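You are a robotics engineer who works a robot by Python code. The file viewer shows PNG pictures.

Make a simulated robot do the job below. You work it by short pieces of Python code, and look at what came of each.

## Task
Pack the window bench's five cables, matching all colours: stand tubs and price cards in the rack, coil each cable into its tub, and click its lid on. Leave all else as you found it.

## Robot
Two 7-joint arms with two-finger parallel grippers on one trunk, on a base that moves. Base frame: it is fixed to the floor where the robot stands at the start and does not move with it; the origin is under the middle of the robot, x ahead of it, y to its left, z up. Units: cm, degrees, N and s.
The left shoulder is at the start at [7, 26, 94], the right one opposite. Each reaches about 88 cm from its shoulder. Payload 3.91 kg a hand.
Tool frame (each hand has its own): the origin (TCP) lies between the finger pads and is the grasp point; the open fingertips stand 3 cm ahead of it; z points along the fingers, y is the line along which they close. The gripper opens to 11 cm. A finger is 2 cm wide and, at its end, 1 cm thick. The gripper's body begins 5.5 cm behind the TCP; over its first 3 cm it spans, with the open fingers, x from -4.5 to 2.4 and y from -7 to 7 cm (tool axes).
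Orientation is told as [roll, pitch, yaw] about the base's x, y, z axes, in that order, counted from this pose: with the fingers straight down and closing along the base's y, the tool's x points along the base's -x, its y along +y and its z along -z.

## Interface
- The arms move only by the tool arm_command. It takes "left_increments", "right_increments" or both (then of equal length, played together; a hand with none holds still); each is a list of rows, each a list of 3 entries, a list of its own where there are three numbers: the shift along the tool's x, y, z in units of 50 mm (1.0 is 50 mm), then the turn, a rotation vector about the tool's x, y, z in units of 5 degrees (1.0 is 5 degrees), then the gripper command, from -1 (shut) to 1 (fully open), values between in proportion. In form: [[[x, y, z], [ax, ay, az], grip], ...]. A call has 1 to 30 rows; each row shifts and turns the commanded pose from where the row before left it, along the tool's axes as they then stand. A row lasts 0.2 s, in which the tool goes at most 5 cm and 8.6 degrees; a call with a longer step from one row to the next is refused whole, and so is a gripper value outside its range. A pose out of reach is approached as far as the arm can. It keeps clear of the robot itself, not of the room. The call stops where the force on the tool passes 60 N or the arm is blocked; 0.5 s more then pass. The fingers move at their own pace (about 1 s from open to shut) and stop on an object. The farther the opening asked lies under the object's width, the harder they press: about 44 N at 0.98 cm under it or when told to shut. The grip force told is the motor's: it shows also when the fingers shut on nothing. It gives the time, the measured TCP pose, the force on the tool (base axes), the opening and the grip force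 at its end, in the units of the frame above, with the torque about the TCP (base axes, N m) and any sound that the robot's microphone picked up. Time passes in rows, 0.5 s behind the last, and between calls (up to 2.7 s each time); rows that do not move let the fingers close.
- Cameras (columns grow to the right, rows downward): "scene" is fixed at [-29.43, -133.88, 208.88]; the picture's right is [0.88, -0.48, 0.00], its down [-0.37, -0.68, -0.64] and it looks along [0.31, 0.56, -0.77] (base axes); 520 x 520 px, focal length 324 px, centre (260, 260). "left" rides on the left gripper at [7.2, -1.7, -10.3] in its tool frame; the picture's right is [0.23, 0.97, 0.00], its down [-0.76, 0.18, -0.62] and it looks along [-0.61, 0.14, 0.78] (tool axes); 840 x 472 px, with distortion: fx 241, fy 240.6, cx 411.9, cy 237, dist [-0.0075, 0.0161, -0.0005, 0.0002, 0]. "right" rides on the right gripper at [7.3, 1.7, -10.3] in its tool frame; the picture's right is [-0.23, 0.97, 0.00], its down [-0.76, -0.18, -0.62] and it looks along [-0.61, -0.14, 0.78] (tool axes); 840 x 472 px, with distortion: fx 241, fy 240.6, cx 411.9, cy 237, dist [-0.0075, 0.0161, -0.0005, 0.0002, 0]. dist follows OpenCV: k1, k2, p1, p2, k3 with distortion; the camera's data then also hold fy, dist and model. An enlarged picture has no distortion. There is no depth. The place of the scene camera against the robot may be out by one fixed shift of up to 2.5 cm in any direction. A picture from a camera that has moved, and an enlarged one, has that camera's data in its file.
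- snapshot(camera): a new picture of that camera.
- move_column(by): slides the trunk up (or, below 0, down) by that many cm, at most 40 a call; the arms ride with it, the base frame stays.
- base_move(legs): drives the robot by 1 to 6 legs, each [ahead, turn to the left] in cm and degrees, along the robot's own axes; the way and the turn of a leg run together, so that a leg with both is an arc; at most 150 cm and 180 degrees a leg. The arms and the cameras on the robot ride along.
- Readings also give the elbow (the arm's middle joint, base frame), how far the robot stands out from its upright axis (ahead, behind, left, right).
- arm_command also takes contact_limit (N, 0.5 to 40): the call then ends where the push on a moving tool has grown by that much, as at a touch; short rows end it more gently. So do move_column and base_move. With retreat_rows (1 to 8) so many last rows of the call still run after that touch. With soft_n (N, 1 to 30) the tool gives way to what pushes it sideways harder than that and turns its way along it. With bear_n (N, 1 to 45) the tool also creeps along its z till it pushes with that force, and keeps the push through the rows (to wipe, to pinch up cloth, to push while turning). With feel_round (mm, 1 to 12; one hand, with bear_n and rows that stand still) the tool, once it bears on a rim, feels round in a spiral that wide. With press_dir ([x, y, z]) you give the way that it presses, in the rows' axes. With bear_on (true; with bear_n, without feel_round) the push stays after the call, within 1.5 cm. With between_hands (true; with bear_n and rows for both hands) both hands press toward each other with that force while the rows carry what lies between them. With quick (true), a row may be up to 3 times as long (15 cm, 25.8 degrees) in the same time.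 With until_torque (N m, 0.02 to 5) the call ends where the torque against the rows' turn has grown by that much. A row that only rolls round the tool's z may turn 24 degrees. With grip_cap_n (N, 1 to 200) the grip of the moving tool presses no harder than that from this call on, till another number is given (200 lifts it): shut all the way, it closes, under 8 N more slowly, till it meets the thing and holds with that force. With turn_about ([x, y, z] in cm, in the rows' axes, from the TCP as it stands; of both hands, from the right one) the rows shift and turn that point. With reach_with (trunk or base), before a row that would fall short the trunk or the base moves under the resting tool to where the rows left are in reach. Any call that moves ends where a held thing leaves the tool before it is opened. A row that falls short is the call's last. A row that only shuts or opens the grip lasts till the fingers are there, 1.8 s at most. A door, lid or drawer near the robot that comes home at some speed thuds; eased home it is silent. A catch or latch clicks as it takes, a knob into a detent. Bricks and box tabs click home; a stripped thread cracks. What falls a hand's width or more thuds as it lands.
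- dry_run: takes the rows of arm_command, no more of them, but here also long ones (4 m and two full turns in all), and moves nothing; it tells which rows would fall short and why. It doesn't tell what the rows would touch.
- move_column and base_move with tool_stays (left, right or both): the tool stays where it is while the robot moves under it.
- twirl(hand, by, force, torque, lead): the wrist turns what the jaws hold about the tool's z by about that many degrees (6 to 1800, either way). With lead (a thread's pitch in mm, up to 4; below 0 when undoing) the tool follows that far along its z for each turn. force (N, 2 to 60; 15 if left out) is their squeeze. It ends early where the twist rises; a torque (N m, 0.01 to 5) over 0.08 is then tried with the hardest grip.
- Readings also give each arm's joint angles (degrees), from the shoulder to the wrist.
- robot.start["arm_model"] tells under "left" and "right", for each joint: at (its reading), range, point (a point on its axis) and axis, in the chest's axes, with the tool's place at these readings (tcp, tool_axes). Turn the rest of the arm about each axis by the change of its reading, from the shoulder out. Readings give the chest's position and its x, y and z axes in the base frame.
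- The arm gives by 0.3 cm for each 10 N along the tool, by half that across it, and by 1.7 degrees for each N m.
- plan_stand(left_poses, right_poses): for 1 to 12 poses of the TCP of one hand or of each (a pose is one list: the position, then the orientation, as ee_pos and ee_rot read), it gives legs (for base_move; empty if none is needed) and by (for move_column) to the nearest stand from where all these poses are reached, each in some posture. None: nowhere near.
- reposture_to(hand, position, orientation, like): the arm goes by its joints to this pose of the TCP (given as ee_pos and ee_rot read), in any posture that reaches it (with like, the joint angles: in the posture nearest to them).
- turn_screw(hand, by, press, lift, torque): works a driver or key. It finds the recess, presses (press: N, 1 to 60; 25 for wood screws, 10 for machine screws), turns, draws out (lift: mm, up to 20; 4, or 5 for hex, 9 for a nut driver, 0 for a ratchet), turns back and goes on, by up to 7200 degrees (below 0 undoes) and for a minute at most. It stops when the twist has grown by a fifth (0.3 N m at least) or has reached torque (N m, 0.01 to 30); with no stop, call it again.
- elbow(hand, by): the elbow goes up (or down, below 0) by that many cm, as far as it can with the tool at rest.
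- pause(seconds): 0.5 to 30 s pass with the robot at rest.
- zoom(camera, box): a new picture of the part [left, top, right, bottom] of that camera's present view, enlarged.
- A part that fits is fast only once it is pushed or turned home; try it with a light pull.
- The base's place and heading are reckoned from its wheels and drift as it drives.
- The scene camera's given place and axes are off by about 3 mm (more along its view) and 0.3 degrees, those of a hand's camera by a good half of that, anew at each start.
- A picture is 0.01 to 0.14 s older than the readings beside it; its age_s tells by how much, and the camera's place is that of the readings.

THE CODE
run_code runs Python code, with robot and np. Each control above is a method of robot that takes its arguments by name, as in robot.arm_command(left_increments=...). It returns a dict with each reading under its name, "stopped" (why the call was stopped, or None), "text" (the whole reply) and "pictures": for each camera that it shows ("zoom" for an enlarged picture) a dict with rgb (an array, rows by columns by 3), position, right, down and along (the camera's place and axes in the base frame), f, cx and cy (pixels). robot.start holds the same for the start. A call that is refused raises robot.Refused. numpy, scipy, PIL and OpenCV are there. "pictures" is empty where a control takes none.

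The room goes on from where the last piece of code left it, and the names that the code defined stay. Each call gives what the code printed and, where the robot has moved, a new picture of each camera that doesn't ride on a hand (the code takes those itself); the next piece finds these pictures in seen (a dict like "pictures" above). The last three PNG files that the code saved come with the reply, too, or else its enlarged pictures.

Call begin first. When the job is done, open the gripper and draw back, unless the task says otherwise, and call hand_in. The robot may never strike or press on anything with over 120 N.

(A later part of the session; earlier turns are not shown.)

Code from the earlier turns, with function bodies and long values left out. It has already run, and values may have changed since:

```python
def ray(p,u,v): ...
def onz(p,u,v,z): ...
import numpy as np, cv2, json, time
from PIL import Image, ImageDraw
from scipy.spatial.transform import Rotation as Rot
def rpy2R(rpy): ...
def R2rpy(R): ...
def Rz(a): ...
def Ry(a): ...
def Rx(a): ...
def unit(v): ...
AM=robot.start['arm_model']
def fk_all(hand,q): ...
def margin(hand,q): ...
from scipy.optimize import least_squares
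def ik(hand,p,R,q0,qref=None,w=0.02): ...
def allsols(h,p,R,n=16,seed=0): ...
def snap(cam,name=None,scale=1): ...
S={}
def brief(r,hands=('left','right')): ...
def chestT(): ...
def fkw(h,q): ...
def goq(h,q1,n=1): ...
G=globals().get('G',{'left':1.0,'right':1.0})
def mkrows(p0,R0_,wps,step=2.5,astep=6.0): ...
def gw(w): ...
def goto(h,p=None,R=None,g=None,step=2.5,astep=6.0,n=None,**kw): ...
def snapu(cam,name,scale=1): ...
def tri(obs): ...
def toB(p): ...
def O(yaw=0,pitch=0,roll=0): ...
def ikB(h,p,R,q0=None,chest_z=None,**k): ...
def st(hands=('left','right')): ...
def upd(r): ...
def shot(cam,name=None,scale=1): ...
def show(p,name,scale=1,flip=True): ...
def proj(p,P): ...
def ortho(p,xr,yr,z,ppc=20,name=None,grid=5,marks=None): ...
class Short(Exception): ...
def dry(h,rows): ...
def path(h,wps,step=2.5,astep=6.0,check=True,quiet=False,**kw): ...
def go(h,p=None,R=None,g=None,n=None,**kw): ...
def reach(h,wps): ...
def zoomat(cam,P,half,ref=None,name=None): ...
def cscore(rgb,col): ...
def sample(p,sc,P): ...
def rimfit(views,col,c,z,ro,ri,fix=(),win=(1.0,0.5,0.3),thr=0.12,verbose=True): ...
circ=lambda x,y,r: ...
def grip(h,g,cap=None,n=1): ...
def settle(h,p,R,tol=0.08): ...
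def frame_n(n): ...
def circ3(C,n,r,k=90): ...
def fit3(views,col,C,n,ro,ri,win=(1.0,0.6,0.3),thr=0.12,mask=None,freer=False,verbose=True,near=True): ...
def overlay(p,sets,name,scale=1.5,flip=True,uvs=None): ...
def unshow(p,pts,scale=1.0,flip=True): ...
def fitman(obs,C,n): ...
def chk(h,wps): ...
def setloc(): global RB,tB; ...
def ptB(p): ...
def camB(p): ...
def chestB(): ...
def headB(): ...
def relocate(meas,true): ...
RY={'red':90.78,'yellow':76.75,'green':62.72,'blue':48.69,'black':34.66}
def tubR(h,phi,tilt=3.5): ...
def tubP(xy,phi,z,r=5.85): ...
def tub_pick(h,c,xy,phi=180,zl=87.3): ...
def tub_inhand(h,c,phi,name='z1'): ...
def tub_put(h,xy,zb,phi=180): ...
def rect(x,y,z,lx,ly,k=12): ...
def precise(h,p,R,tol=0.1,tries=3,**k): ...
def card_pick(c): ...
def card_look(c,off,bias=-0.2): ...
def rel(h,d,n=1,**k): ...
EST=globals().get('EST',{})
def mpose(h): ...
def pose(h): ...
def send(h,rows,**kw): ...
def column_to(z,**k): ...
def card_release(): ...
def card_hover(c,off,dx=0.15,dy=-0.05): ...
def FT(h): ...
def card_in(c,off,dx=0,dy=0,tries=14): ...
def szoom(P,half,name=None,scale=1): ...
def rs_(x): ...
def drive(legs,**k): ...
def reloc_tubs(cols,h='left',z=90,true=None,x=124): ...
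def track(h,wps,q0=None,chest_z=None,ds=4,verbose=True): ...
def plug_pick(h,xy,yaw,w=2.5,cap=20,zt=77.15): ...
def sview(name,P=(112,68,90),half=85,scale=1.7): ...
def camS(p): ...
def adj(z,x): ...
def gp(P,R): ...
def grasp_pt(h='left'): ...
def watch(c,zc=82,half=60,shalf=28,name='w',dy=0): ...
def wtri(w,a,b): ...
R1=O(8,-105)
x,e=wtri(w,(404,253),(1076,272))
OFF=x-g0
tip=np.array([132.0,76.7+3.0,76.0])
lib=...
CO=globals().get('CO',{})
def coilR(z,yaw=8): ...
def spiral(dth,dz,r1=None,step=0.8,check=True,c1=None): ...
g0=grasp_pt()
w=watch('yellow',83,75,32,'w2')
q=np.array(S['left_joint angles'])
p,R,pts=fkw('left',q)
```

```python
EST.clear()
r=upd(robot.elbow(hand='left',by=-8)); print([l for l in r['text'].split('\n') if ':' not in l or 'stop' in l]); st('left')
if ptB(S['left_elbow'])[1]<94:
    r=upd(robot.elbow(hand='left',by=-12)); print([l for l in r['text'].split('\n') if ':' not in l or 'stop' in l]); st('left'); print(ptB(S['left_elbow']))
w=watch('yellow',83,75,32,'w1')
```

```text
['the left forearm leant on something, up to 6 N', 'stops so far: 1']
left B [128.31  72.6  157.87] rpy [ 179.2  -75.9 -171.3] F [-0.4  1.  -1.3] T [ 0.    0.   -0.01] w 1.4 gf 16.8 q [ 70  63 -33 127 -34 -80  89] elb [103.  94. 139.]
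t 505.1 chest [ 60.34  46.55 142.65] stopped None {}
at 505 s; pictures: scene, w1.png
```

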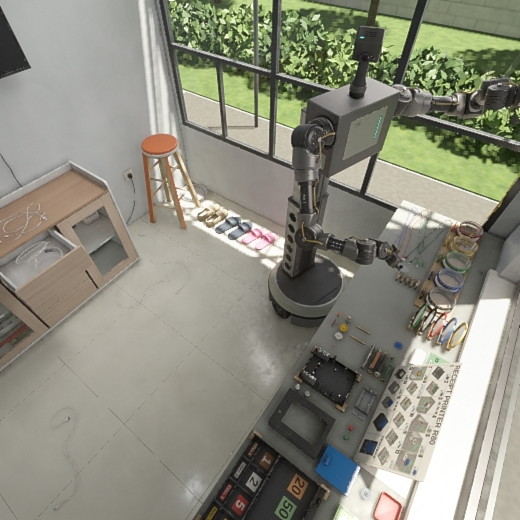

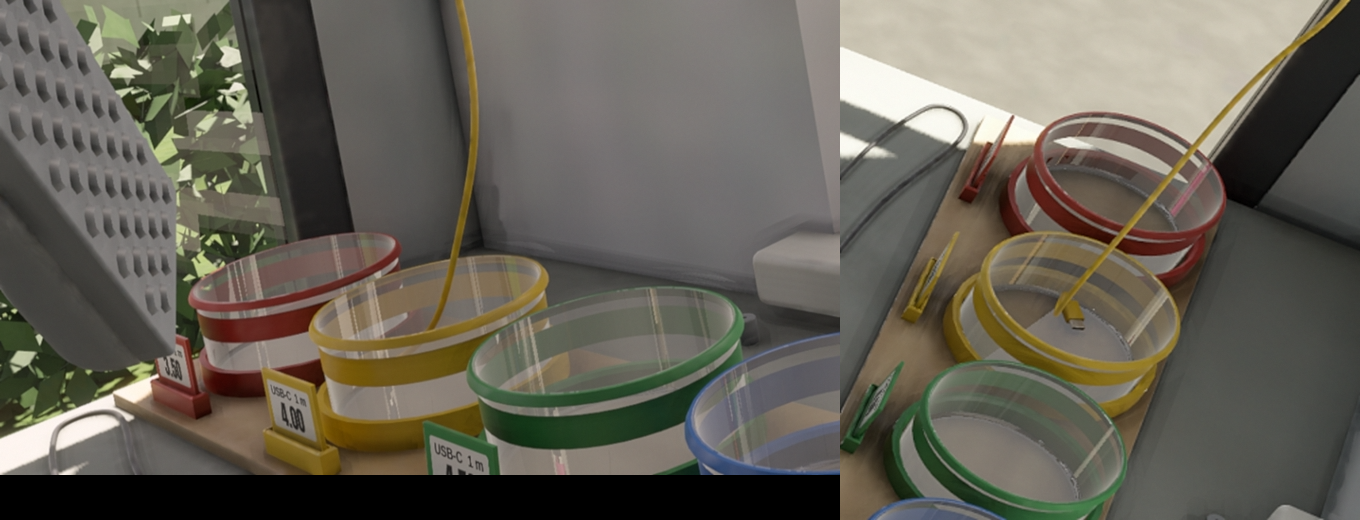

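```python
lib += r'''
def fkB(h,q):
    t,Rt,pts,axs=fk_all(h,q); c,Rc=chestB(); return c+Rc@t, Rc@Rt, pts@Rc.T+c
def q_for_point(h,P,qref,ahead=2.6,wts=None):
    wts=np.ones(7) if wts is None else np.array(wts,float); rng=np.array(AM[h]['range'])
    def res(q):
        p,R,_=fkB(h,q); return np.r_[(p+ahead*R[:,2]-P)*5,wts*(q-qref)/20]
    return least_squares(res,np.clip(qref,rng[:,0]+.1,rng[:,1]-.1),bounds=(rng[:,0],rng[:,1])).x
def toq(h,q):
    EST.pop(h,None); p,R,_=fkw(h,q)
    r=upd(robot.reposture_to(hand=h,position=[float(x) for x in p],orientation=[float(x) for x in R2rpy(R)],like=[float(x) for x in q]))
    return r
def warn(r):
    w=[l for l in r['text'].split('\n') if 'leant' in l or 'blocked' in l or 'struck' in l or 'bump' in l]
    if w: print('   !!',w)
    return w
'''
exec(lib)
q0=np.array(S['left_joint angles']); p,R,pts=fkB('left',q0); P=p+2.6*R[:,2]; print(P,grasp_pt())
q1=q_for_point('left',P,np.array([45,10,10,125,0,-58,0.]),wts=[.1,1,.3,.1,3,3,3]); print(q1.round(0),R2rpy(fkB('left',q1)[1]),fkB('left',q1)[1][:,2])
steps=[]
for s in np.linspace(0,1,7)[1:]:
    q=q_for_point('left',P,q0+(q1-q0)*s); steps.append(q); p,R,pts=fkB('left',q); print(q.round(0),'elb',pts[3].round(0),'z',R[:,2],'x',R[:,0])
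```

```text
[130.83  72.94 158.53] [130.8   72.95 158.5 ]
[ 46.  10.  17. 126.   0. -58.  -0.] [-166.74  -64.3   170.11] [0.9  0.08 0.42]
[ 63.  59. -24. 127. -29. -80.  74.] elb [103.  94. 136.] z [0.96 0.13 0.24] x [ 0.22  0.11 -0.97]
[ 56.  53. -14. 127. -23. -79.  59.] elb [104.  91. 132.] z [0.97 0.11 0.23] x [ 0.22  0.11 -0.97]
[ 50.  43.  -2. 127. -16. -76.  44.] elb [105.  87. 127.] z [0.97 0.07 0.24] x [ 0.24  0.04 -0.97]
[ 47.  31.   7. 127. -10. -70.  30.] elb [105.  81. 123.] z [0.95 0.04 0.3 ] x [ 0.3  -0.04 -0.95]
[ 46.  20.  13. 127.  -4. -64.  15.] elb [105.  74. 120.] z [0.93 0.04 0.37] x [ 0.37 -0.08 -0.93]
[ 46.  10.  17. 126.   0. -58.  -0.] elb [105.  68. 119.] z [0.9  0.08 0.42] x [ 0.43 -0.07 -0.9 ]
at 505 s; pictures: none, as the robot has not moved
```

```python
for q in steps[1:]:
    r=toq('left',q); w_=warn(r); print(np.round(S['left_joint angles']),'elb',ptB(S['left_elbow']).round(1),'grasp',grasp_pt(),r['stopped'])
    if r['stopped'] or ptB(S['left_elbow'])[1]>94: break
w=watch('yellow',83,75,32,'w1')
```

```text
[ 136.   60. -111.  126.  -74.  -74.  158.] elb [ 99.4  94.5 157.3] grasp [130.8   73.01 158.47] None
at 508 s; pictures: scene, w1.png
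```

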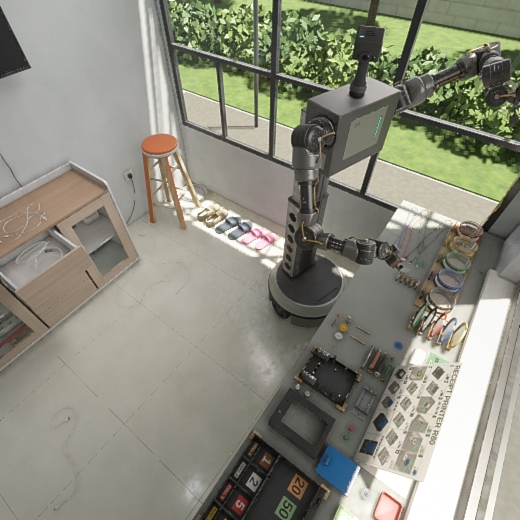

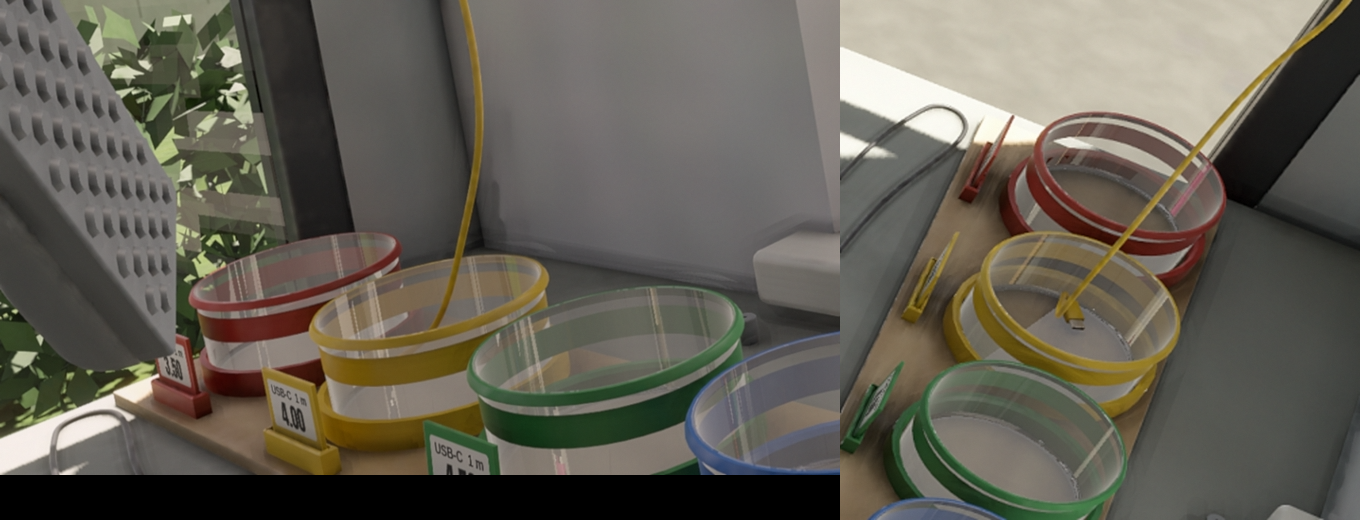

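```python
print(S['text'])
qa=np.array(S['left_joint angles'])
for s in np.linspace(0,1,9):
    q=q0+(qa-q0)*s; p,R,pts=fkB('left',q); print('was',pts[3].round(1),end='; ')
print()
c,Rc=chestB()
for s in np.linspace(0,1,11):
    q=qa+(q1-qa)*s; p,R,pts=fkB('left',q); f=lambda x:(Rz(-14)@(x-c)+c).round(0)
    print(q.round(0),'elb',f(pts[3]),'grasp',f(p+2.6*R[:,2]))
```

```text
t: 508.2
left_ee_pos: [123.21, -81.01, 157.88]
left_ee_rot: [159.5, -75.9, 145.2]
left_ft_force: [-0.2, 0.1, -0.3]
left_torque: [-0.01, 0.04, 0.04]
left_gripper_width: 1.4
left_finger_force: 16.8
left_joint angles: [135.5, 60.0, -111.3, 125.9, -74.5, -73.9, 158.0]
left_elbow: [129.2, -45.31, 157.34]
right_ee_pos: [71.53, -83.07, 98.85]
right_ee_rot: [-0.1, -47.9, -7.6]
right_ft_force: [0.4, 0.0, 0.6]
right_torque: [0.01, 0.04, -0.01]
right_gripper_width: 11.0
right_finger_force: 0.1
right_joint angles: [23.2, 16.8, -25.4, 91.4, -69.0, -28.6, 31.9]
right_elbow: [37.82, -62.62, 110.73]
trunk travel left (down, up): [-93.7, 0.3]
robot x, y, heading: [68.58, -32.3, -79.9]
stands out: [60.7, 28.4, 64.7, 43.1]
chest position: [68.66, -32.74, 142.85]
chest axes: [[0.1747, -0.9846, -0.0002], [0.9846, 0.1747, -0.0001], [0.0002, -0.0001, 1.0]]
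stops so far: 1
was [102.3  95.1 138.7]; was [103.1  94.6 141. ]; was [103.5  94.1 143.3]; was [103.6  93.8 145.8]; was [103.4  93.7 148.3]; was [102.8  93.7 150.7]; was [101.9  93.8 153.1]; was [100.7  94.1 155.3]; was [ 99.2  94.5 157.3]; 
[ 136.   60. -111.  126.  -74.  -74.  158.] elb [110.  84. 157.] grasp [135.  55. 158.]
[127.  55. -98. 126. -67. -72. 142.] elb [112.  80. 157.] grasp [132.  46. 160.]
[118.  50. -86. 126. -60. -71. 126.] elb [114.  76. 155.] grasp [128.  38. 161.]
[109.  45. -73. 126. -52. -69. 111.] elb [116.  72. 153.] grasp [124.  32. 163.]
[100.  40. -60. 126. -45. -68.  95.] elb [117.  69. 150.] grasp [120.  29. 165.]
[ 91.  35. -47. 126. -37. -66.  79.] elb [118.  65. 145.] grasp [117.  27. 168.]
[ 82.  30. -34. 126. -30. -64.  63.] elb [118.  63. 141.] grasp [117.  29. 170.]
[ 73.  25. -21. 126. -22. -63.  47.] elb [117.  60. 136.] grasp [119.  33. 172.]
[ 64.  20.  -8. 126. -15. -61.  32.] elb [115.  59. 130.] grasp [124.  39. 171.]
[ 55.  15.   5. 126.  -7. -60.  16.] elb [112.  57. 125.] grasp [130.  46. 167.]
[ 46.  10.  17. 126.   0. -58.  -0.] elb [108.  57. 119.] grasp [135.  55. 159.]
at 508 s; pictures: none, as the robot has not moved
```

```python
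lib += r'''
class Unsafe(Exception): pass
ELB_MAX=86.0
def elbB(h='left'): return ptB(S[h+'_elbow'])
def safe(h,wps,step=2.0,astep=4.0,chunk=4,emax=None,verbose=False,check=True,**kw):
    """like path, in short calls, with a watch on the elbow"""
    emax=ELB_MAX if emax is None else emax
    p,R=pose(h); g=G[h]; fine=[]
    for wp in wps:
        P=np.array(wp[0],float); R1=wp[1]; g=wp[2] if len(wp)>2 and wp[2] is not None else g
        rv=Rot.from_matrix(R.T@R1).as_rotvec(); n=max(1,int(np.ceil(np.linalg.norm(P-p)/step-1e-6)),int(np.ceil(np.degrees(np.linalg.norm(rv))/astep-1e-6)))
        for s in np.linspace(0,1,n+1)[1:]: fine.append((p+(P-p)*s,R@Rot.from_rotvec(rv*s).as_matrix(),g))
        p,R=P,R1
    for i in range(0,len(fine),chunk):
        r=path(h,fine[i:i+chunk],step=4.5,astep=8.4,quiet=True,check=check,**kw); e=elbB(h); q=S[h+'_joint angles']
        if verbose: print('   ',pose(h)[0].round(1),'q',np.round(q).astype(int),'elb',e.round(0))
        if warn(r) or r['stopped']: raise Unsafe(str(r['stopped']))
        if h=='left' and e[1]>emax: raise Unsafe('elbow at %s q %s'%(e.round(1),q))
    return r
'''
exec(lib)
drive([[0,-12]]); st('left')
g0=grasp_pt(); R2=O(-5,-120)
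safe('left',[(gp([g0[0]-3,g0[1]+2,179],R2),R2)],chunk=2,emax=88,verbose=True)
w=watch('yellow',83,110,45,'w1',dy=-8)
```

```text
base B [60.59 46.98] heading -29.4 stopped None stands out [60.7, 28.4, 64.7, 43.1]
left B [132.08  58.31 157.96] rpy [ 159.4  -76.  -164.2] F [-0.9 -0.1  0. ] T [-0.    0.01  0.  ] w 1.4 gf 17.5 q [ 135   60 -111  126  -76  -74  159] elb [109.  85. 157.]
t 510.2 chest [ 60.29  46.61 142.85] stopped None {}
    [131.6  58.7 161.6] q [ 138   63 -109  125  -64  -72  144] elb [107.  87. 157.]
    [131.1  59.  165.2] q [ 142   63 -110  123  -57  -72  137] elb [106.  88. 158.]
    [130.6  59.3 168.7] q [ 144   64 -111  122  -45  -71  126] elb [105.  89. 158.]
Traceback (most recent call last):
  File "code92", line 25, in <module>
    safe('left',[(gp([g0[0]-3,g0[1]+2,179],R2),R2)],chunk=2,emax=88,verbose=True)
    ~~~~^^^^^^^^^^^^^^^^^^^^^^^^^^^^^^^^^^^^^^^^^^^^^^^^^^^^^^^^^^^^^^^^^^^^^^^^^
Unsafe: elbow at [105.5  89.2 157.8] q [144.4, 64.5, -111.0, 121.6, -45.0, -71.0, 125.7]
at 514 s; pictures: scene
```

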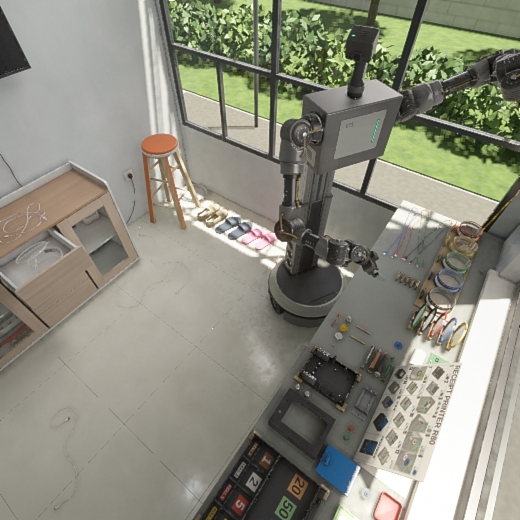

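```python
lib += r'''
def selfmotion(h,p,R,q0,sign=-1,n=200,dq=2.0):
    rng=np.array(AM[h]['range']); q=np.array(q0,float); out=[]; prev=None
    for i in range(n):
        t,Rt,pts,axs=fk_all(h,q); J=np.vstack([np.cross(axs,t-pts).T/30,axs.T]); v=np.linalg.svd(J)[2][-1]
        if prev is None:
            dz=(fk_all(h,q+v)[2][3]-pts[3])[2]; v=v*np.sign(dz)*sign
        elif v@prev<0: v=-v
        prev=v; q=q+v*dq
        if (q<rng[:,0]).any() or (q>rng[:,1]).any(): break
        q,ep,er,pts=ikB(h,p,R,q0=q,qref=q,w=0.005); out.append((q.copy(),pts[3]))
    return out
'''
exec(lib)
g0=grasp_pt(); qc=np.array(S['left_joint angles'])
for P,yaw,pit in ((g0,None,None),(g0,-10,-125),(g0,-15,-130),(g0+[0,0,10],-10,-125),(g0+[0,0,10],-15,-130)):
    R=pose('left')[1] if yaw is None else O(yaw,pit); p=gp(P,R)
    q,ep,er,pts=ikB('left',p,R,q0=qc,qref=qc); o=selfmotion('left',p,R,q,dq=4,n=70)
    print(P,yaw,pit,q.round(0),pts[3].round(0))
    for a,b in o[5::10]: print('     ',a.round(0),b.round(0))
```

```text
[132.94  59.09 169.68] None None [ 145.   65. -111.  122.  -45.  -71.  126.] [105.  89. 158.]
      [131.  67. -93. 122. -46. -71. 119.] [107.  89. 154.]
      [107.  67. -63. 122. -47. -73. 107.] [110.  87. 150.]
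      [ 85.  62. -35. 122. -43. -74.  90.] [112.  85. 144.]
      [ 71.  52. -15. 122. -31. -76.  64.] [114.  80. 138.]
      [ 65.  42.  -7. 122.  -9. -76.  33.] [115.  75. 134.]
      [ 64.  33.  -6. 122.  15. -76.   3.] [115.  69. 132.]
      [ 66.  22.  -2. 122.  36. -75. -29.] [115.  62. 132.]
[132.94  59.09 169.68] -10 -125 [ 124.   70. -115.  121.   51.  -60.   48.] [108.  89. 151.]
      [109.  71. -97. 121.  47. -59.  45.] [109.  89. 148.]
      [ 86.  69. -66. 121.  39. -58.  40.] [110.  88. 143.]
      [ 65.  61. -35. 122.  28. -57.  34.] [112.  84. 137.]
      [ 55.  43.  -8. 122.  11. -56.  23.] [113.  76. 130.]
      [ 57.  20.  14. 122. -10. -56.  10.] [113.  63. 126.]
      [ 66.  -0.  36. 121. -31. -57.  -3.] [111.  50. 130.]
[132.94  59.09 169.68] -15 -130 [ 119.   71. -112.  119.   53.  -50.   50.] [108.  90. 149.]
      [104.  72. -94. 119.  48. -49.  48.] [108.  90. 146.]
      [ 81.  70. -63. 120.  40. -48.  44.] [109.  89. 142.]
      [ 61.  62. -32. 120.  27. -46.  39.] [111.  86. 136.]
      [ 52.  45.  -5. 120.   8. -45.  31.] [112.  78. 129.]
      [ 54.  24.  16. 120. -16. -46.  21.] [113.  65. 125.]
      [ 63.   4.  38. 120. -40. -48.  11.] [112.  53. 128.]
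[132.94  59.09 179.68] -10 -125 [ 148.   66. -119.  112.    5.  -60.   88.] [105.  90. 158.]
      [ 134.   68. -101.  112.    3.  -60.   81.] [107.  89. 155.]
      [110.  67. -71. 112.   1. -60.  71.] [109.  87. 150.]
      [ 89.  60. -40. 112.  -3. -60.  57.] [112.  84. 145.]
      [ 76.  45. -13. 112.  -7. -60.  38.] [116.  75. 139.]
      [ 74.  23.   8. 112. -12. -62.  12.] [116.  63. 136.]
      [ 79.   2.  27. 112. -14. -63. -15.] [113.  50. 139.]
[132.94  59.09 179.68] -15 -130 [ 140.   68. -116.  111.   21.  -52.   76.] [106.  90. 155.]
      [126.  69. -97. 111.  18. -52.  71.] [107.  89. 152.]
      [103.  68. -66. 111.  12. -51.  64.] [110.  88. 148.]
      [ 82.  60. -36. 111.   4. -50.  54.] [112.  84. 143.]
      [ 71.  43.  -8. 111.  -8. -50.  38.] [115.  75. 137.]
      [ 72.  22.  15. 111. -23. -53.  19.] [116.  62. 135.]
      [ 81.   1.  37. 110. -36. -57.  -1.] [113.  50. 139.]
at 514 s; pictures: none, as the robot has not moved
```

```python
for i in range(5):
    EST.clear(); r=upd(robot.elbow(hand='left',by=-6)); warn(r); e=elbB(); print(np.round(S['left_joint angles']),e.round(1),r['stopped'])
    if e[1]<72 or e[1]>90.5 or r['stopped']: break
st('left')
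w=watch('yellow',83,110,45,'w1',dy=-8)
```

```text
[119.  67. -78. 121. -46. -72. 112.] [108.4  88.  152.2] None
[ 93.  64. -44. 121. -44. -74.  96.] [111.3  86.1 145.8] None
[ 75.  55. -21. 122. -33. -76.  70.] [113.5  81.7 139.4] None
[ 66.  43.  -9. 122.  -8. -76.  33.] [114.9  75.4 133.8] None
[ 65.  36.  -8. 122.  13. -76.   8.] [115.1  70.4 132. ] None
left B [130.65  59.36 168.63] rpy [ 174.3  -67.3 -178.9] F [ 0.3  0.5 -0.5] T [-0.02  0.02  0.02] w 1.4 gf 17.2 q [ 65  36  -8 122  13 -76   8] elb [115.  70. 132.]
t 521.4 chest [ 60.44  46.58 142.56] stopped None {}
at 521 s; pictures: scene, w1.png
```

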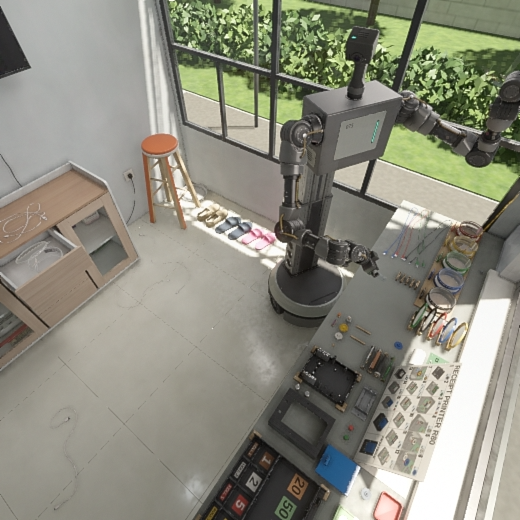

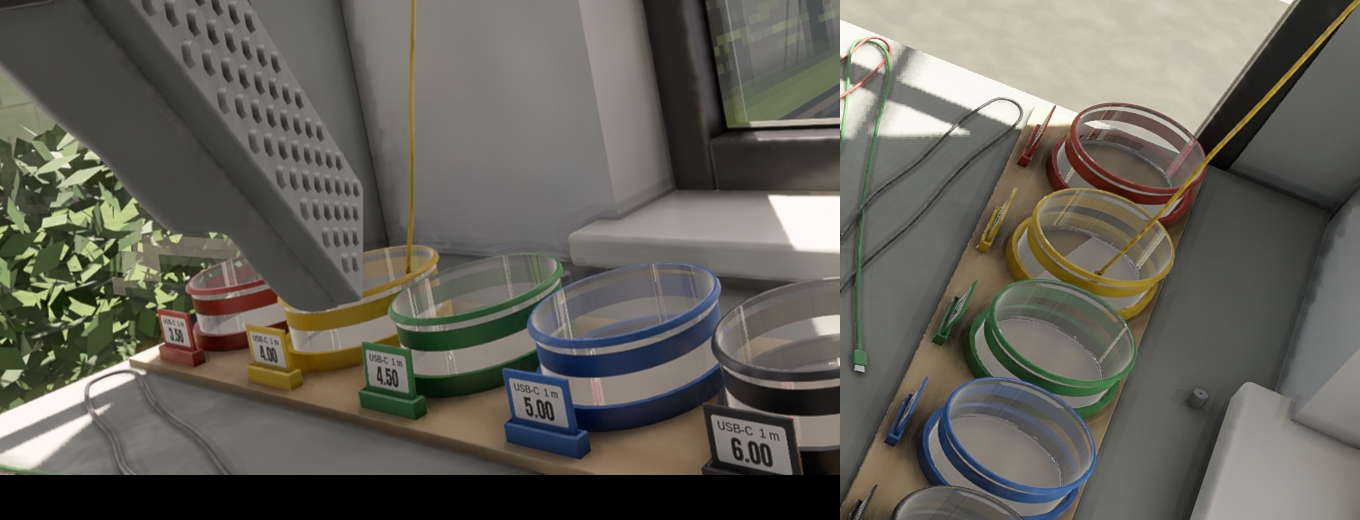

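```python
lib += r'''
def shoulderB(h='left'):
    c,Rc=chestB(); return c+Rc@np.array([7,26 if h=='left' else -26,0.])
def planarR(P,j6=-55,pmax=-90,h='left'):
    d=np.array(P,float)-shoulderB(h); r=np.hypot(d[0],d[1]); yaw=np.degrees(np.arctan2(d[1],d[0]))
    def res(x):
        t,Rt,_,_=fk_all('left',[x[0],0,0,x[1],0,j6,0]); g=t+2.6*Rt[:,2]; return [g[0]-7-r,g[2]-d[2]]
    x=least_squares(res,[np.interp(d[2],[-60,0,40],[0,30,85]),105]).x
    pitch=min(-(x[0]+x[1]+j6),pmax)
    return O(yaw,pitch),yaw,pitch
'''
exec(lib)
g0=grasp_pt(); R2,y_,p_=planarR(g0); print(y_,p_)
safe('left',[(gp(g0+[0,0,1.5],R2),R2)],chunk=2,verbose=True)
drive([[0,12]]); st()
for zz in (175,165,150,135,120,105,95,85): print(zz,planarR([130,77,zz])[1:])
upd(robot.pause(seconds=2))
w=watch('yellow',83,75,32,'w1'); print(grasp_pt())
```

```text
-7.148757808017594 -125.87473720457012
    [130.8  59.5 169.1] q [ 62  35  -5 121  12 -67   9] elb [115.  71. 130.]
    [130.9  59.4 169.6] q [ 59  35  -4 120  12 -57  10] elb [114.  71. 129.]
base B [60.33 46.84] heading -17.6 stopped None stands out [58.9, 28.4, 55.0, 43.2]
left B [126.65  73.51 169.71] rpy [ 179.6  -54.2 -175. ] F [ 0.2 -0.3  0.2] T [-0.02 -0.02  0.  ] w 1.4 gf 17.3 q [ 59  35  -4 120  12 -57  10] elb [109.  81. 129.]
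right B [106.24  26.04  98.75] rpy [ -0.1 -47.9  55. ] F [-0.  -0.1 -0.1] T [ 0.01 -0.03  0.01] w 11.0 gf 0.1 q [ 23  17 -25  92 -70 -29  33] elb [ 73.   5. 110.]
t 525.3 chest [ 60.28  46.62 142.62] stopped None {}
175 (np.float64(7.852601772828911), np.float64(-126.48116871272373))
165 (np.float64(7.852601772828911), np.float64(-121.5566189989791))
150 (np.float64(7.852601772828911), np.float64(-109.86754606581201))
135 (np.float64(7.852601772828911), np.float64(-94.55122537764527))
120 (np.float64(7.852601772828911), -90)
105 (np.float64(7.852601772828911), -90)
95 (np.float64(7.852601772828911), -90)
85 (np.float64(7.852601772828911), -90)
[128.88  73.71 171.2 ]
at 528 s; pictures: scene, w1.png
```

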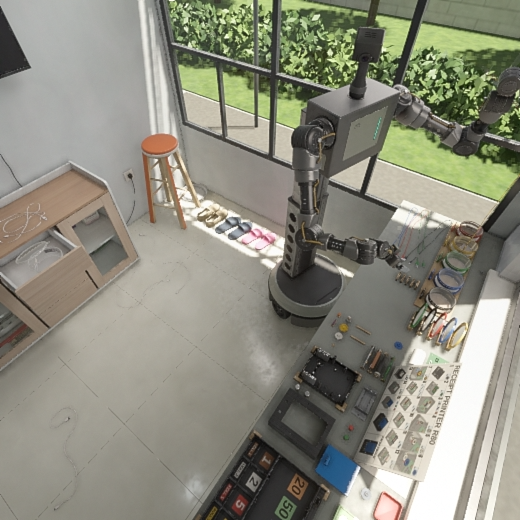

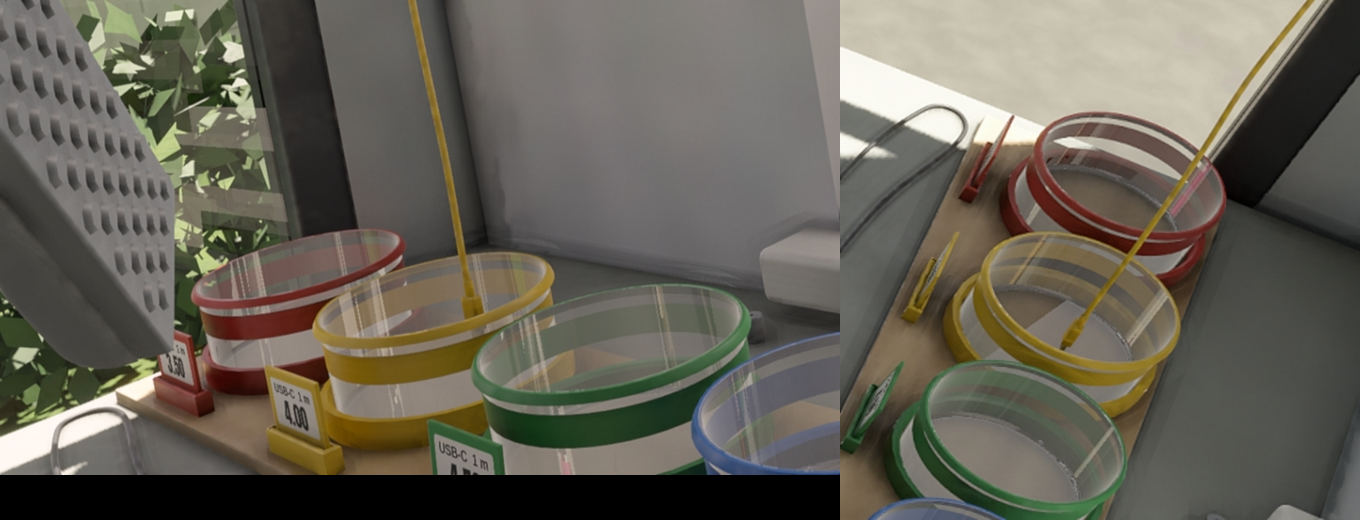

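```python
x,e=wtri(w,(469,298),(1077,322)); g0=grasp_pt(); print(x,e,x-g0)
r=upd(robot.elbow(hand='left',by=-4)); EST.clear(); warn(r); st('left')
```

```text
[132.34  73.67  79.9 ] [0.08, 0.08] [  3.46  -0.04 -91.3 ]
left B [126.81  73.43 169.69] rpy [ 179.5  -54.2 -175.1] F [-0.4 -0.3 -0.4] T [0.03 0.03 0.05] w 1.4 gf 16.7 q [ 60  20  10 120   0 -56   1] elb [110.  72. 127.]
t 529.0 chest [ 60.31  46.66 142.52] stopped None {}
at 529 s; pictures: scene
```

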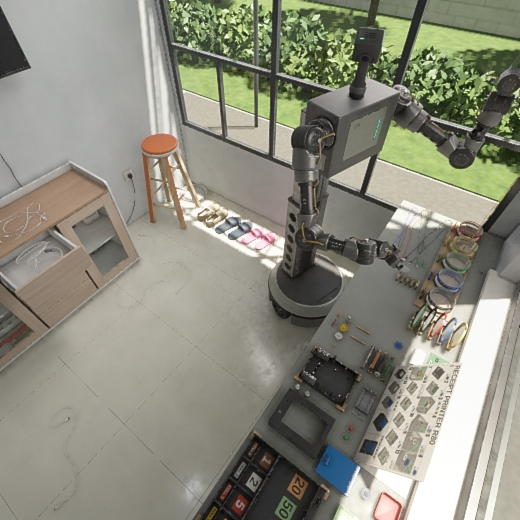

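```python
lib += r'''
def hang_pose(P):
    """tool pose such that the cable hangs below P"""
    P=np.array(P,float); R,yaw,pit=planarR(P-np.array([2,0,0]))
    o=0.097*(-90-pit); g=P-o*np.array([np.cos(np.radians(yaw)),np.sin(np.radians(yaw)),0])
    R,yaw,pit=planarR(g); return gp(g,R),R
def spiral(dth,dz,r1=None,step=0.8,c1=None,chunk=6):
    n=max(1,int(np.ceil(np.hypot(dz,np.radians(dth)*max(CO['r'],r1 or 0))/step))); wps=[]
    r0=CO['r']; r1=r0 if r1 is None else r1; c0=np.array(CO['c'],float); c1=c0 if c1 is None else np.array(c1,float)
    for s in np.linspace(0,1,n+1)[1:]:
        th=np.radians(CO['th']+dth*s); r=r0+(r1-r0)*s; z=CO['z']-dz*s; c=c0+(c1-c0)*s
        wps.append(hang_pose([c[0]+r*np.cos(th),c[1]+r*np.sin(th),z]))
    safe('left',wps,step=4,astep=8,chunk=chunk,emax=CO.get('emax',84))
    CO['th']+=dth; CO['z']-=dz; CO['r']=r1; CO['c']=c1
    print('th',CO['th'],'z',round(CO['z'],1),'q',np.round(S['left_joint angles']).astype(int),'elb',elbB().round(0))
def tile(c,zc=83,half=60,shalf=27):
    P=[132,RY[c],zc]; zr=zoomat('right',P,half); zs=szoom(P,shalf)
    a=Image.fromarray(zr['rgb'][::-1,::-1].copy()).crop((190,0,650,475)).resize((388,400)); b=Image.fromarray(zs['rgb']).resize((400,400))
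    I=Image.new('RGB',(400,800)); I.paste(a,(0,0)); I.paste(b,(0,400)); return I
def strip(ts,name='w'):
    I=Image.new('RGB',(400*len(ts),800))
    for i,t in enumerate(ts): I.paste(t,(400*i,0))
    I.save(name+'.png')
'''
exec(lib)
g0=grasp_pt(); CO.update(c=[132.0,76.7],r=3.0,th=-90,z=g0[2])
spiral(0,1.8); ts=[]
for k in range(4):
    spiral(90,6.0,r1=4.5); ts.append(tile('yellow'))
strip(ts)
```

```text
th -90 z 169.4 q [ 57  19  10 122   2 -55   0] elb [108.  72. 126.]
th 0 z 163.4 q [ 53  21  13 116   1 -55   1] elb [107.  74. 124.]
th 90 z 157.4 q [ 40  22  20 126   1 -56   2] elb [103.  77. 118.]
th 180 z 151.4 q [ 29  15  19 138   4 -55  -1] elb [ 97.  74. 112.]
th 270 z 145.4 q [ 28  12  15 130   3 -55   0] elb [ 96.  72. 111.]
at 547 s; pictures: scene, w.png
```

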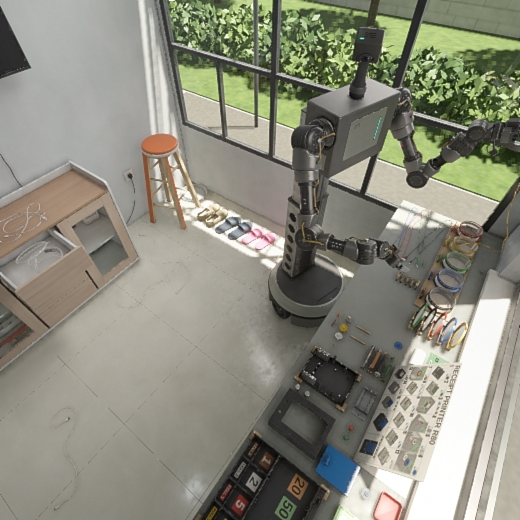

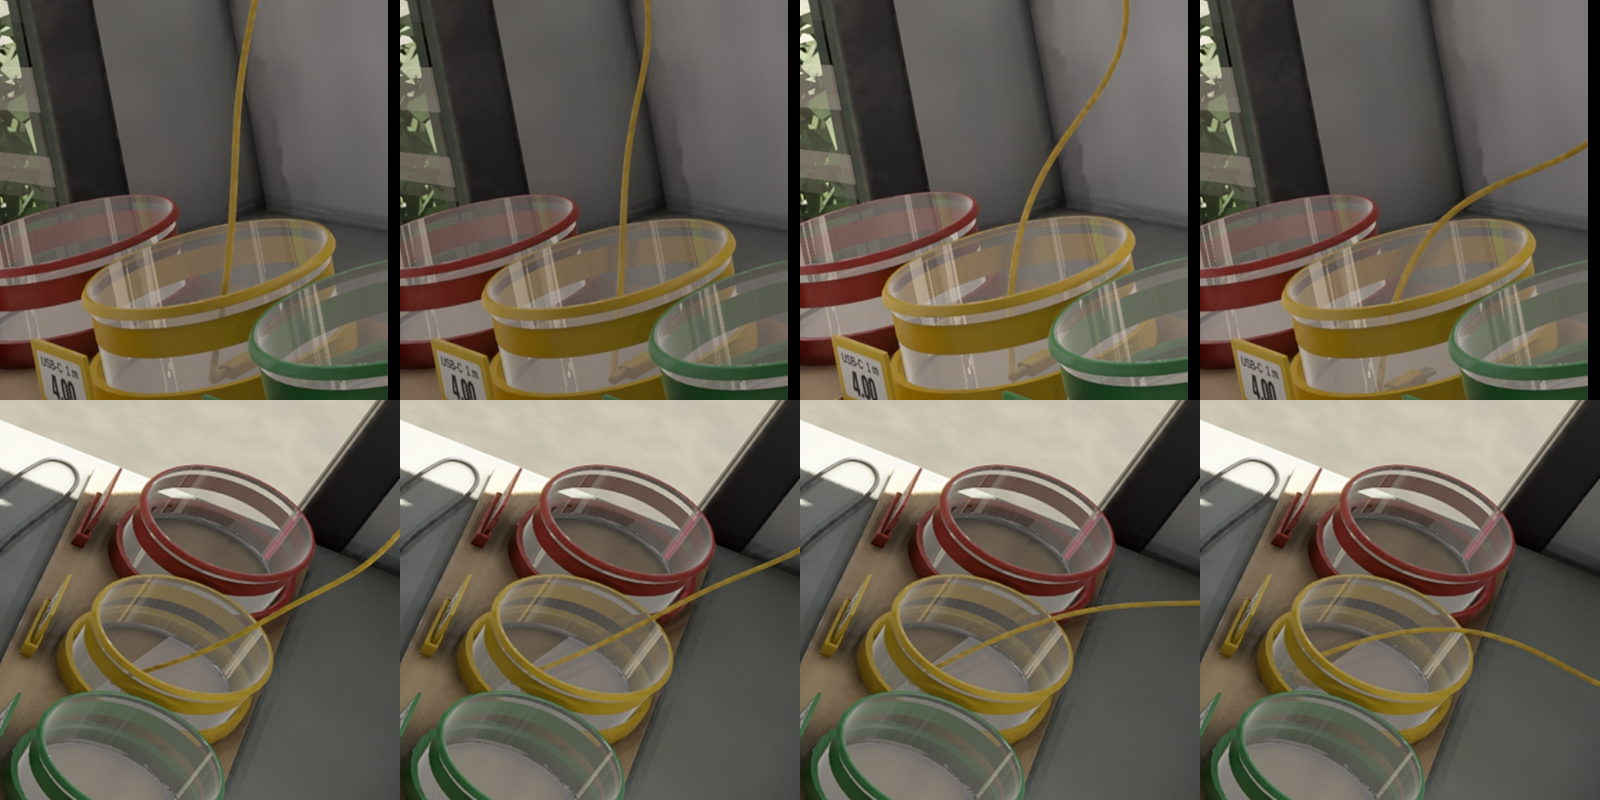

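```python
zs=szoom([135,72,88],60,'s1',1.6)
spiral(0,-26,r1=0,step=1.5)
lib += r'''
CAMP={'left':np.array([7.2,-1.7,-10.3]),'right':np.array([7.3,1.7,-10.3])}
def look_q(h,target,want,q0,ang=20,wpos=0.08):
    rng=np.array(AM[h]['range']).astype(float); lo=rng[:,0]+12; hi=rng[:,1]-12; lo[1]=0; lo[5]=-70; hi[5]=70
    def res(q):
        p,R,pts=fkB(h,q); c=p+R@CAMP[h]; d=R.T@unit(np.array(target)-c)
        return np.r_[(d-np.array([-np.sin(np.radians(ang)),0,np.cos(np.radians(ang))]))*np.array([10,4,10]),(c-np.array(want))*wpos,(q-np.array(q0))*0.003]
    q=least_squares(res,np.clip(q0,lo+1,hi-1),bounds=(lo,hi)).x; p,R,pts=fkB(h,q); c=p+R@CAMP[h]
    return q,p,R,c,pts
'''
exec(lib)
for q0_ in ([50,20,-30,90,0,-30,100],[50,20,-30,90,0,-30,-100],[80,30,-70,70,0,0,0],[100,20,-100,60,0,30,60],[100,20,-100,60,0,30,-100]):
    q,p,R,c,pts=look_q('right',[132,76.7,77],[116,45,125],q0_); d=c-np.array([132,76.7,77])
    print(q.round(0),'cam',c.round(0),'tcp',p.round(0),'elb',pts[3].round(0),'dist',np.linalg.norm(d).round(0),'elev',np.degrees(np.arcsin(d[2]/np.linalg.norm(d))).round(0),(R.T@unit(-d)))
```

```text
th 270 z 171.4 q [ 60  21  13 120  -1 -55   0] elb [109.  73. 127.]
[ 70.   0. -71.  61. -61.  10. 160.] cam [111.  40. 124.] tcp [117.  44. 114.] elb [ 94.  12. 130.] dist 63.0 elev 48.0 [-0.34 -0.03  0.94]
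[  57.    0.  -68.   85.  -42.  -27. -102.] cam [116.  45. 125.] tcp [116.  51. 114.] elb [ 91.  13. 123.] dist 60.0 elev 53.0 [-0.34 -0.    0.94]
[ 77.   0. -99.  89. -25. -25. -62.] cam [116.  44. 125.] tcp [116.  51. 114.] elb [ 95.  12. 134.] dist 60.0 elev 53.0 [-0.34  0.    0.94]
[  81.    0. -104.   90.  -21.  -24.  -57.] cam [116.  44. 125.] tcp [115.  51. 115.] elb [ 96.  12. 136.] dist 61.0 elev 53.0 [-0.34  0.01  0.94]
[  83.    0. -111.   76.  -13.    9. -111.] cam [116.  45. 125.] tcp [117.  49. 113.] elb [ 96.  11. 137.] dist 60.0 elev 53.0 [-0.34  0.    0.94]
at 554 s; pictures: scene, s1.png
```

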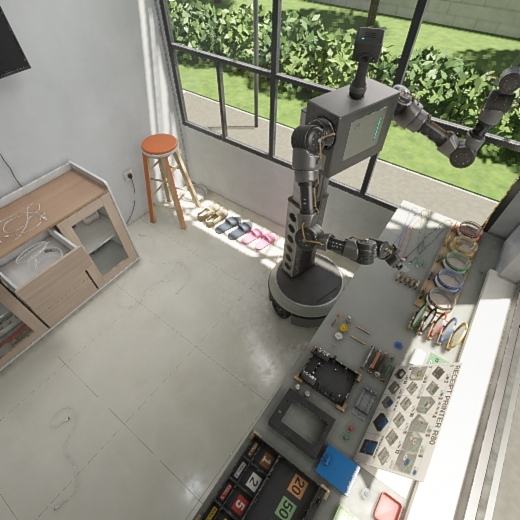

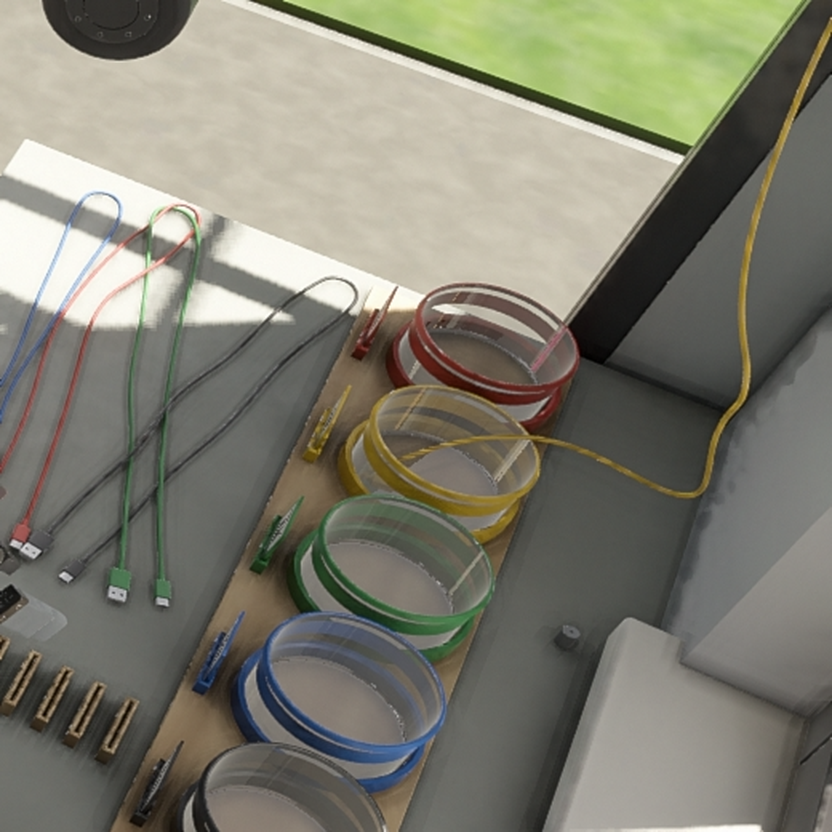

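```python
lib += r'''
def holder_q(Pc,q0=None,j2=5,j6=-50):
    """left-arm posture for a grasp point in chest axes: elbow down but off the chest, jaws level"""
    def res(q):
        t,Rt,_,_=fk_all('left',q); g=t+2.6*Rt[:,2]
        pit=np.degrees(np.arcsin(Rt[2,2]))
        return np.r_[(g-Pc)*3,Rt[2,1]*30,max(0,j2-q[1])*1.0,(q[1]-j2)*0.02,q[4]*0.03,max(0,j6-q[5])*0.5,pit*0.06,max(0,q[3]-132)*0.5]
    if q0 is None: q0=[np.interp(Pc[2],[-60,0,40],[0,30,85]),j2,-20,105,0,-40,20]
    q=least_squares(res,q0).x; t,Rt,pts,_=fk_all('left',q); return q,Rt,pts
'''
exec(lib)
for P in ([58,2],[55,-2],[63,5]):
  for zz in (38,28,15,0,-15,-30,-42,-52):
    q,Rt,pts=holder_q(np.array(P+[zz],float)); zd=Rt[:,2]
    print(P,zz,q.round(0),'az',np.degrees(np.arctan2(zd[1],zd[0])).round(0),'el',np.degrees(np.arcsin(zd[2])).round(0),'elb',pts[3].round(0))
print('feeder')
for yaw in (30,50):
 for P in ([56,-2],[64,2],[60,6]):
  for z in (78.5,90):
    R=O(yaw,-40); g=np.array(P+[z-142.5]); q,ep,er,pts=ik('right',g-2.2*R[:,2],R,[20,5,-30,60,0,-40,0]); print(yaw,P,z,q.round(0),round(ep,1),round(er,1))
```

```text
[58, 2] 38 [122.   5. -80.  18.   0.  92. 124.] az -107.0 el -0.0 elb [39. 26. 21.]
[58, 2] 28 [ 174.    5. -151.  110.    0.  -23.  173.] az -29.0 el 0.0 elb [14. 28. 37.]
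[58, 2] 15 [ 162.    5. -149.  125.    0.  -48.  167.] az -29.0 el -0.0 elb [21. 28. 35.]
[58, 2] 0 [ 67.  34. -65. 129.  -4. -50.  72.] az -40.0 el 5.0 elb [ 38.  45. -12.]
[58, 2] -15 [ 18.   5. -31. 125.   0. -48.  13.] az -29.0 el 0.0 elb [ 21.  28. -35.]
[58, 2] -30 [  5.   5. -29. 108.  -0. -20.   7.] az -29.0 el -0.0 elb [ 13.  28. -37.]
[58, 2] -42 [  4.   5. -30.  86.  -0.   3.   6.] az -30.0 el 0.0 elb [ 12.  28. -38.]
[58, 2] -52 [ 11.   5. -36.  60.  -0.  24.  10.] az -35.0 el 0.0 elb [ 17.  28. -37.]
[55, -2] 38 [121.   5. -77.  27.   0.  87. 125.] az -112.0 el -0.0 elb [39. 26. 20.]
[55, -2] 28 [111.   5. -74.  32.  -0.  96. 117.] az -126.0 el 0.0 elb [42. 26. 14.]
[55, -2] 15 [ 162.    5. -143.  126.    0.  -48.  165.] az -34.0 el 0.0 elb [21. 28. 35.]
[55, -2] 0 [ 90.  34. -90. 130.   0. -50.  90.] az -46.0 el -0.0 elb [40. 45.  0.]
[55, -2] -15 [ 18.   5. -37. 126.  -0. -48.  15.] az -34.0 el -0.0 elb [ 21.  27. -35.]
[55, -2] -30 [  4.   5. -34. 109.   0. -20.   7.] az -34.0 el -0.0 elb [ 13.  28. -38.]
[55, -2] -42 [  3.   5. -35.  88.  -0.   2.   6.] az -35.0 el 0.0 elb [ 12.  28. -38.]
[55, -2] -52 [ 10.   5. -41.  61.   0.  24.  11.] az -40.0 el 0.0 elb [ 16.  27. -37.]
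[63, 5] 38 [123.   5. -88.  10.   0.  89. 123.] az -94.0 el -0.0 elb [39. 26. 21.]
[63, 5] 28 [ 169.    5. -154.  104.    0.  -22.  171.] az -25.0 el 0.0 elb [17. 28. 37.]
[63, 5] 15 [ 159.    5. -153.  118.    0.  -45.  166.] az -24.0 el 0.0 elb [23. 28. 34.]
[63, 5] 0 [ 52.  26. -46. 122.  -6. -50.  55.] az -31.0 el 7.0 elb [ 36.  41. -20.]
[63, 5] -15 [ 21.   5. -27. 118.   0. -45.  14.] az -24.0 el -0.0 elb [ 23.  28. -34.]
[63, 5] -30 [ 10.   5. -26. 101.  -0. -18.   9.] az -25.0 el -0.0 elb [ 16.  28. -37.]
[63, 5] -42 [ 10.   5. -28.  80.  -0.   4.   9.] az -27.0 el -0.0 elb [ 16.  28. -37.]
[63, 5] -52 [ 18.   5. -36.  50.   0.  28.  14.] az -33.0 el -0.0 elb [ 21.  28. -35.]
feeder
30 [56, -2] 78.5 [ 33.  10. -78.  59.  -3. -30.  56.] 0.0 0.0
30 [56, -2] 90 [ 29.  16. -60.  86. -17. -51.  53.] 0.0 0.0
30 [64, 2] 78.5 [ 43.  -7. -86.  24.  -8. -12.  66.] 0.5 0.3
30 [64, 2] 90 [ 47.   8. -76.  63. -21. -37.  70.] 0.0 0.0
30 [60, 6] 78.5 [ 41.  -7. -87.  33.  -5. -21.  66.] 0.2 0.1
30 [60, 6] 90 [ 45.   5. -78.  68. -18. -44.  71.] 0.0 0.0
50 [56, -2] 78.5 [ 33.  11. -66.  54. -20. -16.  36.] 0.0 0.0
50 [56, -2] 90 [ 33.  18. -56.  81. -35. -35.  46.] 0.0 0.0
50 [64, 2] 78.5 [  49.   -7. -112.   19.   -7.    9.   77.] 1.2 1.1
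50 [64, 2] 90 [ 49.   8. -72.  56. -31. -20.  53.] 0.0 0.0
50 [60, 6] 78.5 [ 45.  -7. -94.  26. -13.  -1.  60.] 0.2 0.2
50 [60, 6] 90 [ 48.   8. -78.  64. -27. -26.  60.] 0.0 0.0
at 554 s; pictures: none, as the robot has not moved
```

```python
lib += r'''
def holder_q(Pc,j2=4,j6=-52,j5=0.0):
    Pc=np.array(Pc,float)
    def mk(x,j6v): return np.array([x[0],x[4],x[1],x[2],j5,j6v,x[3]])
    def solve(j6v,x0):
        def res(x):
            t,Rt,_,_=fk_all('left',mk(x,j6v)); g=t+2.6*Rt[:,2]
            return np.r_[(g-Pc)*3,Rt[2,1]*30,max(0,j2-x[4])*2,max(0,x[1])*0.2,(x[4]-j2)*0.01]
        return least_squares(res,x0).x
    x=solve(j6,[np.interp(Pc[2],[-60,0,40],[0,30,85]),-20,110,20,j2]); j6v=j6
    for i in range(6):
        t,Rt,pts,_=fk_all('left',mk(x,j6v)); el=np.degrees(np.arcsin(Rt[2,2]))
        if el>-0.3 and j6v==j6 or abs(el)<0.3: break
        j6v=max(j6,j6v-el*1.0); x=solve(j6v,x)
    q=mk(x,j6v); t,Rt,pts,_=fk_all('left',q); return q,Rt,pts
'''
exec(lib)
for P in ([58,2],[55,-2],[63,5],[58,30]):
  for zz in (38,28,15,0,-15,-30,-42,-52):
    q,Rt,pts=holder_q(np.array(P+[zz],float)); zd=Rt[:,2]
    print(P,zz,q.round(0),'az',np.degrees(np.arctan2(zd[1],zd[0])).round(0),'el',np.degrees(np.arcsin(zd[2])).round(0),'elb',pts[3].round(0))
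```

```text
[58, 2] 38 [ 84.   4. -32. 106.   0. -52.  43.] az -30.0 el 38.0 elb [45. 27. -2.]
[58, 2] 28 [ 69.   4. -31. 117.   0. -52.  37.] az -32.0 el 34.0 elb [ 43.  27. -11.]
[58, 2] 15 [ 51.   4. -31. 125.   0. -52.  29.] az -32.0 el 26.0 elb [ 38.  27. -22.]
[58, 2] 0 [ 33.   4. -31. 129.   0. -52.  20.] az -30.0 el 13.0 elb [ 30.  27. -30.]
[58, 2] -15 [ 17.   4. -30. 125.   0. -48.  12.] az -28.0 el -0.0 elb [ 21.  27. -35.]
[58, 2] -30 [  5.   4. -29. 108.   0. -20.   6.] az -28.0 el -0.0 elb [ 13.  27. -38.]
[58, 2] -42 [  4.   4. -29.  87.   0.   2.   5.] az -29.0 el -0.0 elb [ 12.  27. -38.]
[58, 2] -52 [ 10.   4. -34.  61.   0.  23.   9.] az -33.0 el -0.0 elb [ 16.  27. -37.]
[55, -2] 38 [ 86.   4. -37. 108.   0. -52.  51.] az -36.0 el 38.0 elb [45. 27.  0.]
[55, -2] 28 [ 72.   4. -36. 118.   0. -52.  44.] az -38.0 el 34.0 elb [44. 27. -9.]
[55, -2] 15 [ 53.   4. -36. 127.   0. -52.  35.] az -38.0 el 26.0 elb [ 39.  27. -21.]
[55, -2] 0 [ 34.   4. -37. 130.   0. -52.  23.] az -36.0 el 13.0 elb [ 30.  27. -30.]
[55, -2] -15 [ 17.   4. -36. 126.   0. -48.  13.] az -34.0 el -0.0 elb [ 21.  27. -35.]
[55, -2] -30 [  4.   4. -33. 109.   0. -20.   5.] az -33.0 el -0.0 elb [ 12.  27. -38.]
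[55, -2] -42 [  3.   4. -34.  88.   0.   2.   5.] az -34.0 el -0.0 elb [ 11.  27. -38.]
[55, -2] -52 [  9.   4. -39.  62.   0.  23.   9.] az -39.0 el -0.0 elb [ 15.  27. -37.]
[63, 5] 38 [ 84.   4. -29. 100.   0. -52.  37.] az -23.0 el 35.0 elb [45. 27. -1.]
[63, 5] 28 [ 70.   4. -28. 110.   0. -52.  32.] az -25.0 el 31.0 elb [ 43.  27. -11.]
[63, 5] 15 [ 53.   4. -27. 119.   0. -52.  26.] az -25.0 el 24.0 elb [ 39.  27. -21.]
[63, 5] 0 [ 35.   4. -27. 123.   0. -52.  19.] az -24.0 el 11.0 elb [ 31.  27. -29.]
[63, 5] -15 [ 21.   4. -26. 118.   0. -46.  13.] az -24.0 el -0.0 elb [ 23.  27. -34.]
[63, 5] -30 [ 10.   4. -25. 102.   0. -19.   8.] az -24.0 el -0.0 elb [ 16.  27. -37.]
[63, 5] -42 [  9.   4. -27.  80.   0.   3.   8.] az -26.0 el -0.0 elb [ 16.  27. -37.]
[63, 5] -52 [ 17.   4. -33.  52.   0.  26.  12.] az -31.0 el -1.0 elb [ 20.  27. -36.]
[58, 30] 38 [ 72.   6.   0. 115.   0. -52.   3.] az 4.0 el 46.0 elb [44. 30. -8.]
[58, 30] 28 [ 58.   8.   0. 125.   0. -52.   6.] az 3.0 el 41.0 elb [ 40.  31. -17.]
[58, 30] 15 [ 40.  11.   0. 134.   0. -52.  10.] az 2.0 el 32.0 elb [ 33.  33. -27.]
[58, 30] 0 [ 21.  12.   0. 138.   0. -52.  12.] az 1.0 el 17.0 elb [ 23.  34. -33.]
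[58, 30] -15 [  7.  11.   0. 134.   0. -51.  11.] az 1.0 el -0.0 elb [ 14.  33. -37.]
[58, 30] -30 [ -6.   9.   0. 116.   0. -20.   9.] az -1.0 el -0.0 elb [  6.  32. -37.]
[58, 30] -42 [-7.  6.  0. 95.  0.  2.  6.] az -1.0 el -0.0 elb [  6.  30. -38.]
[58, 30] -52 [-2.  5.  0. 71.  0. 21.  5.] az -0.0 el -0.0 elb [  9.  29. -38.]
at 554 s; pictures: none, as the robot has not moved
```

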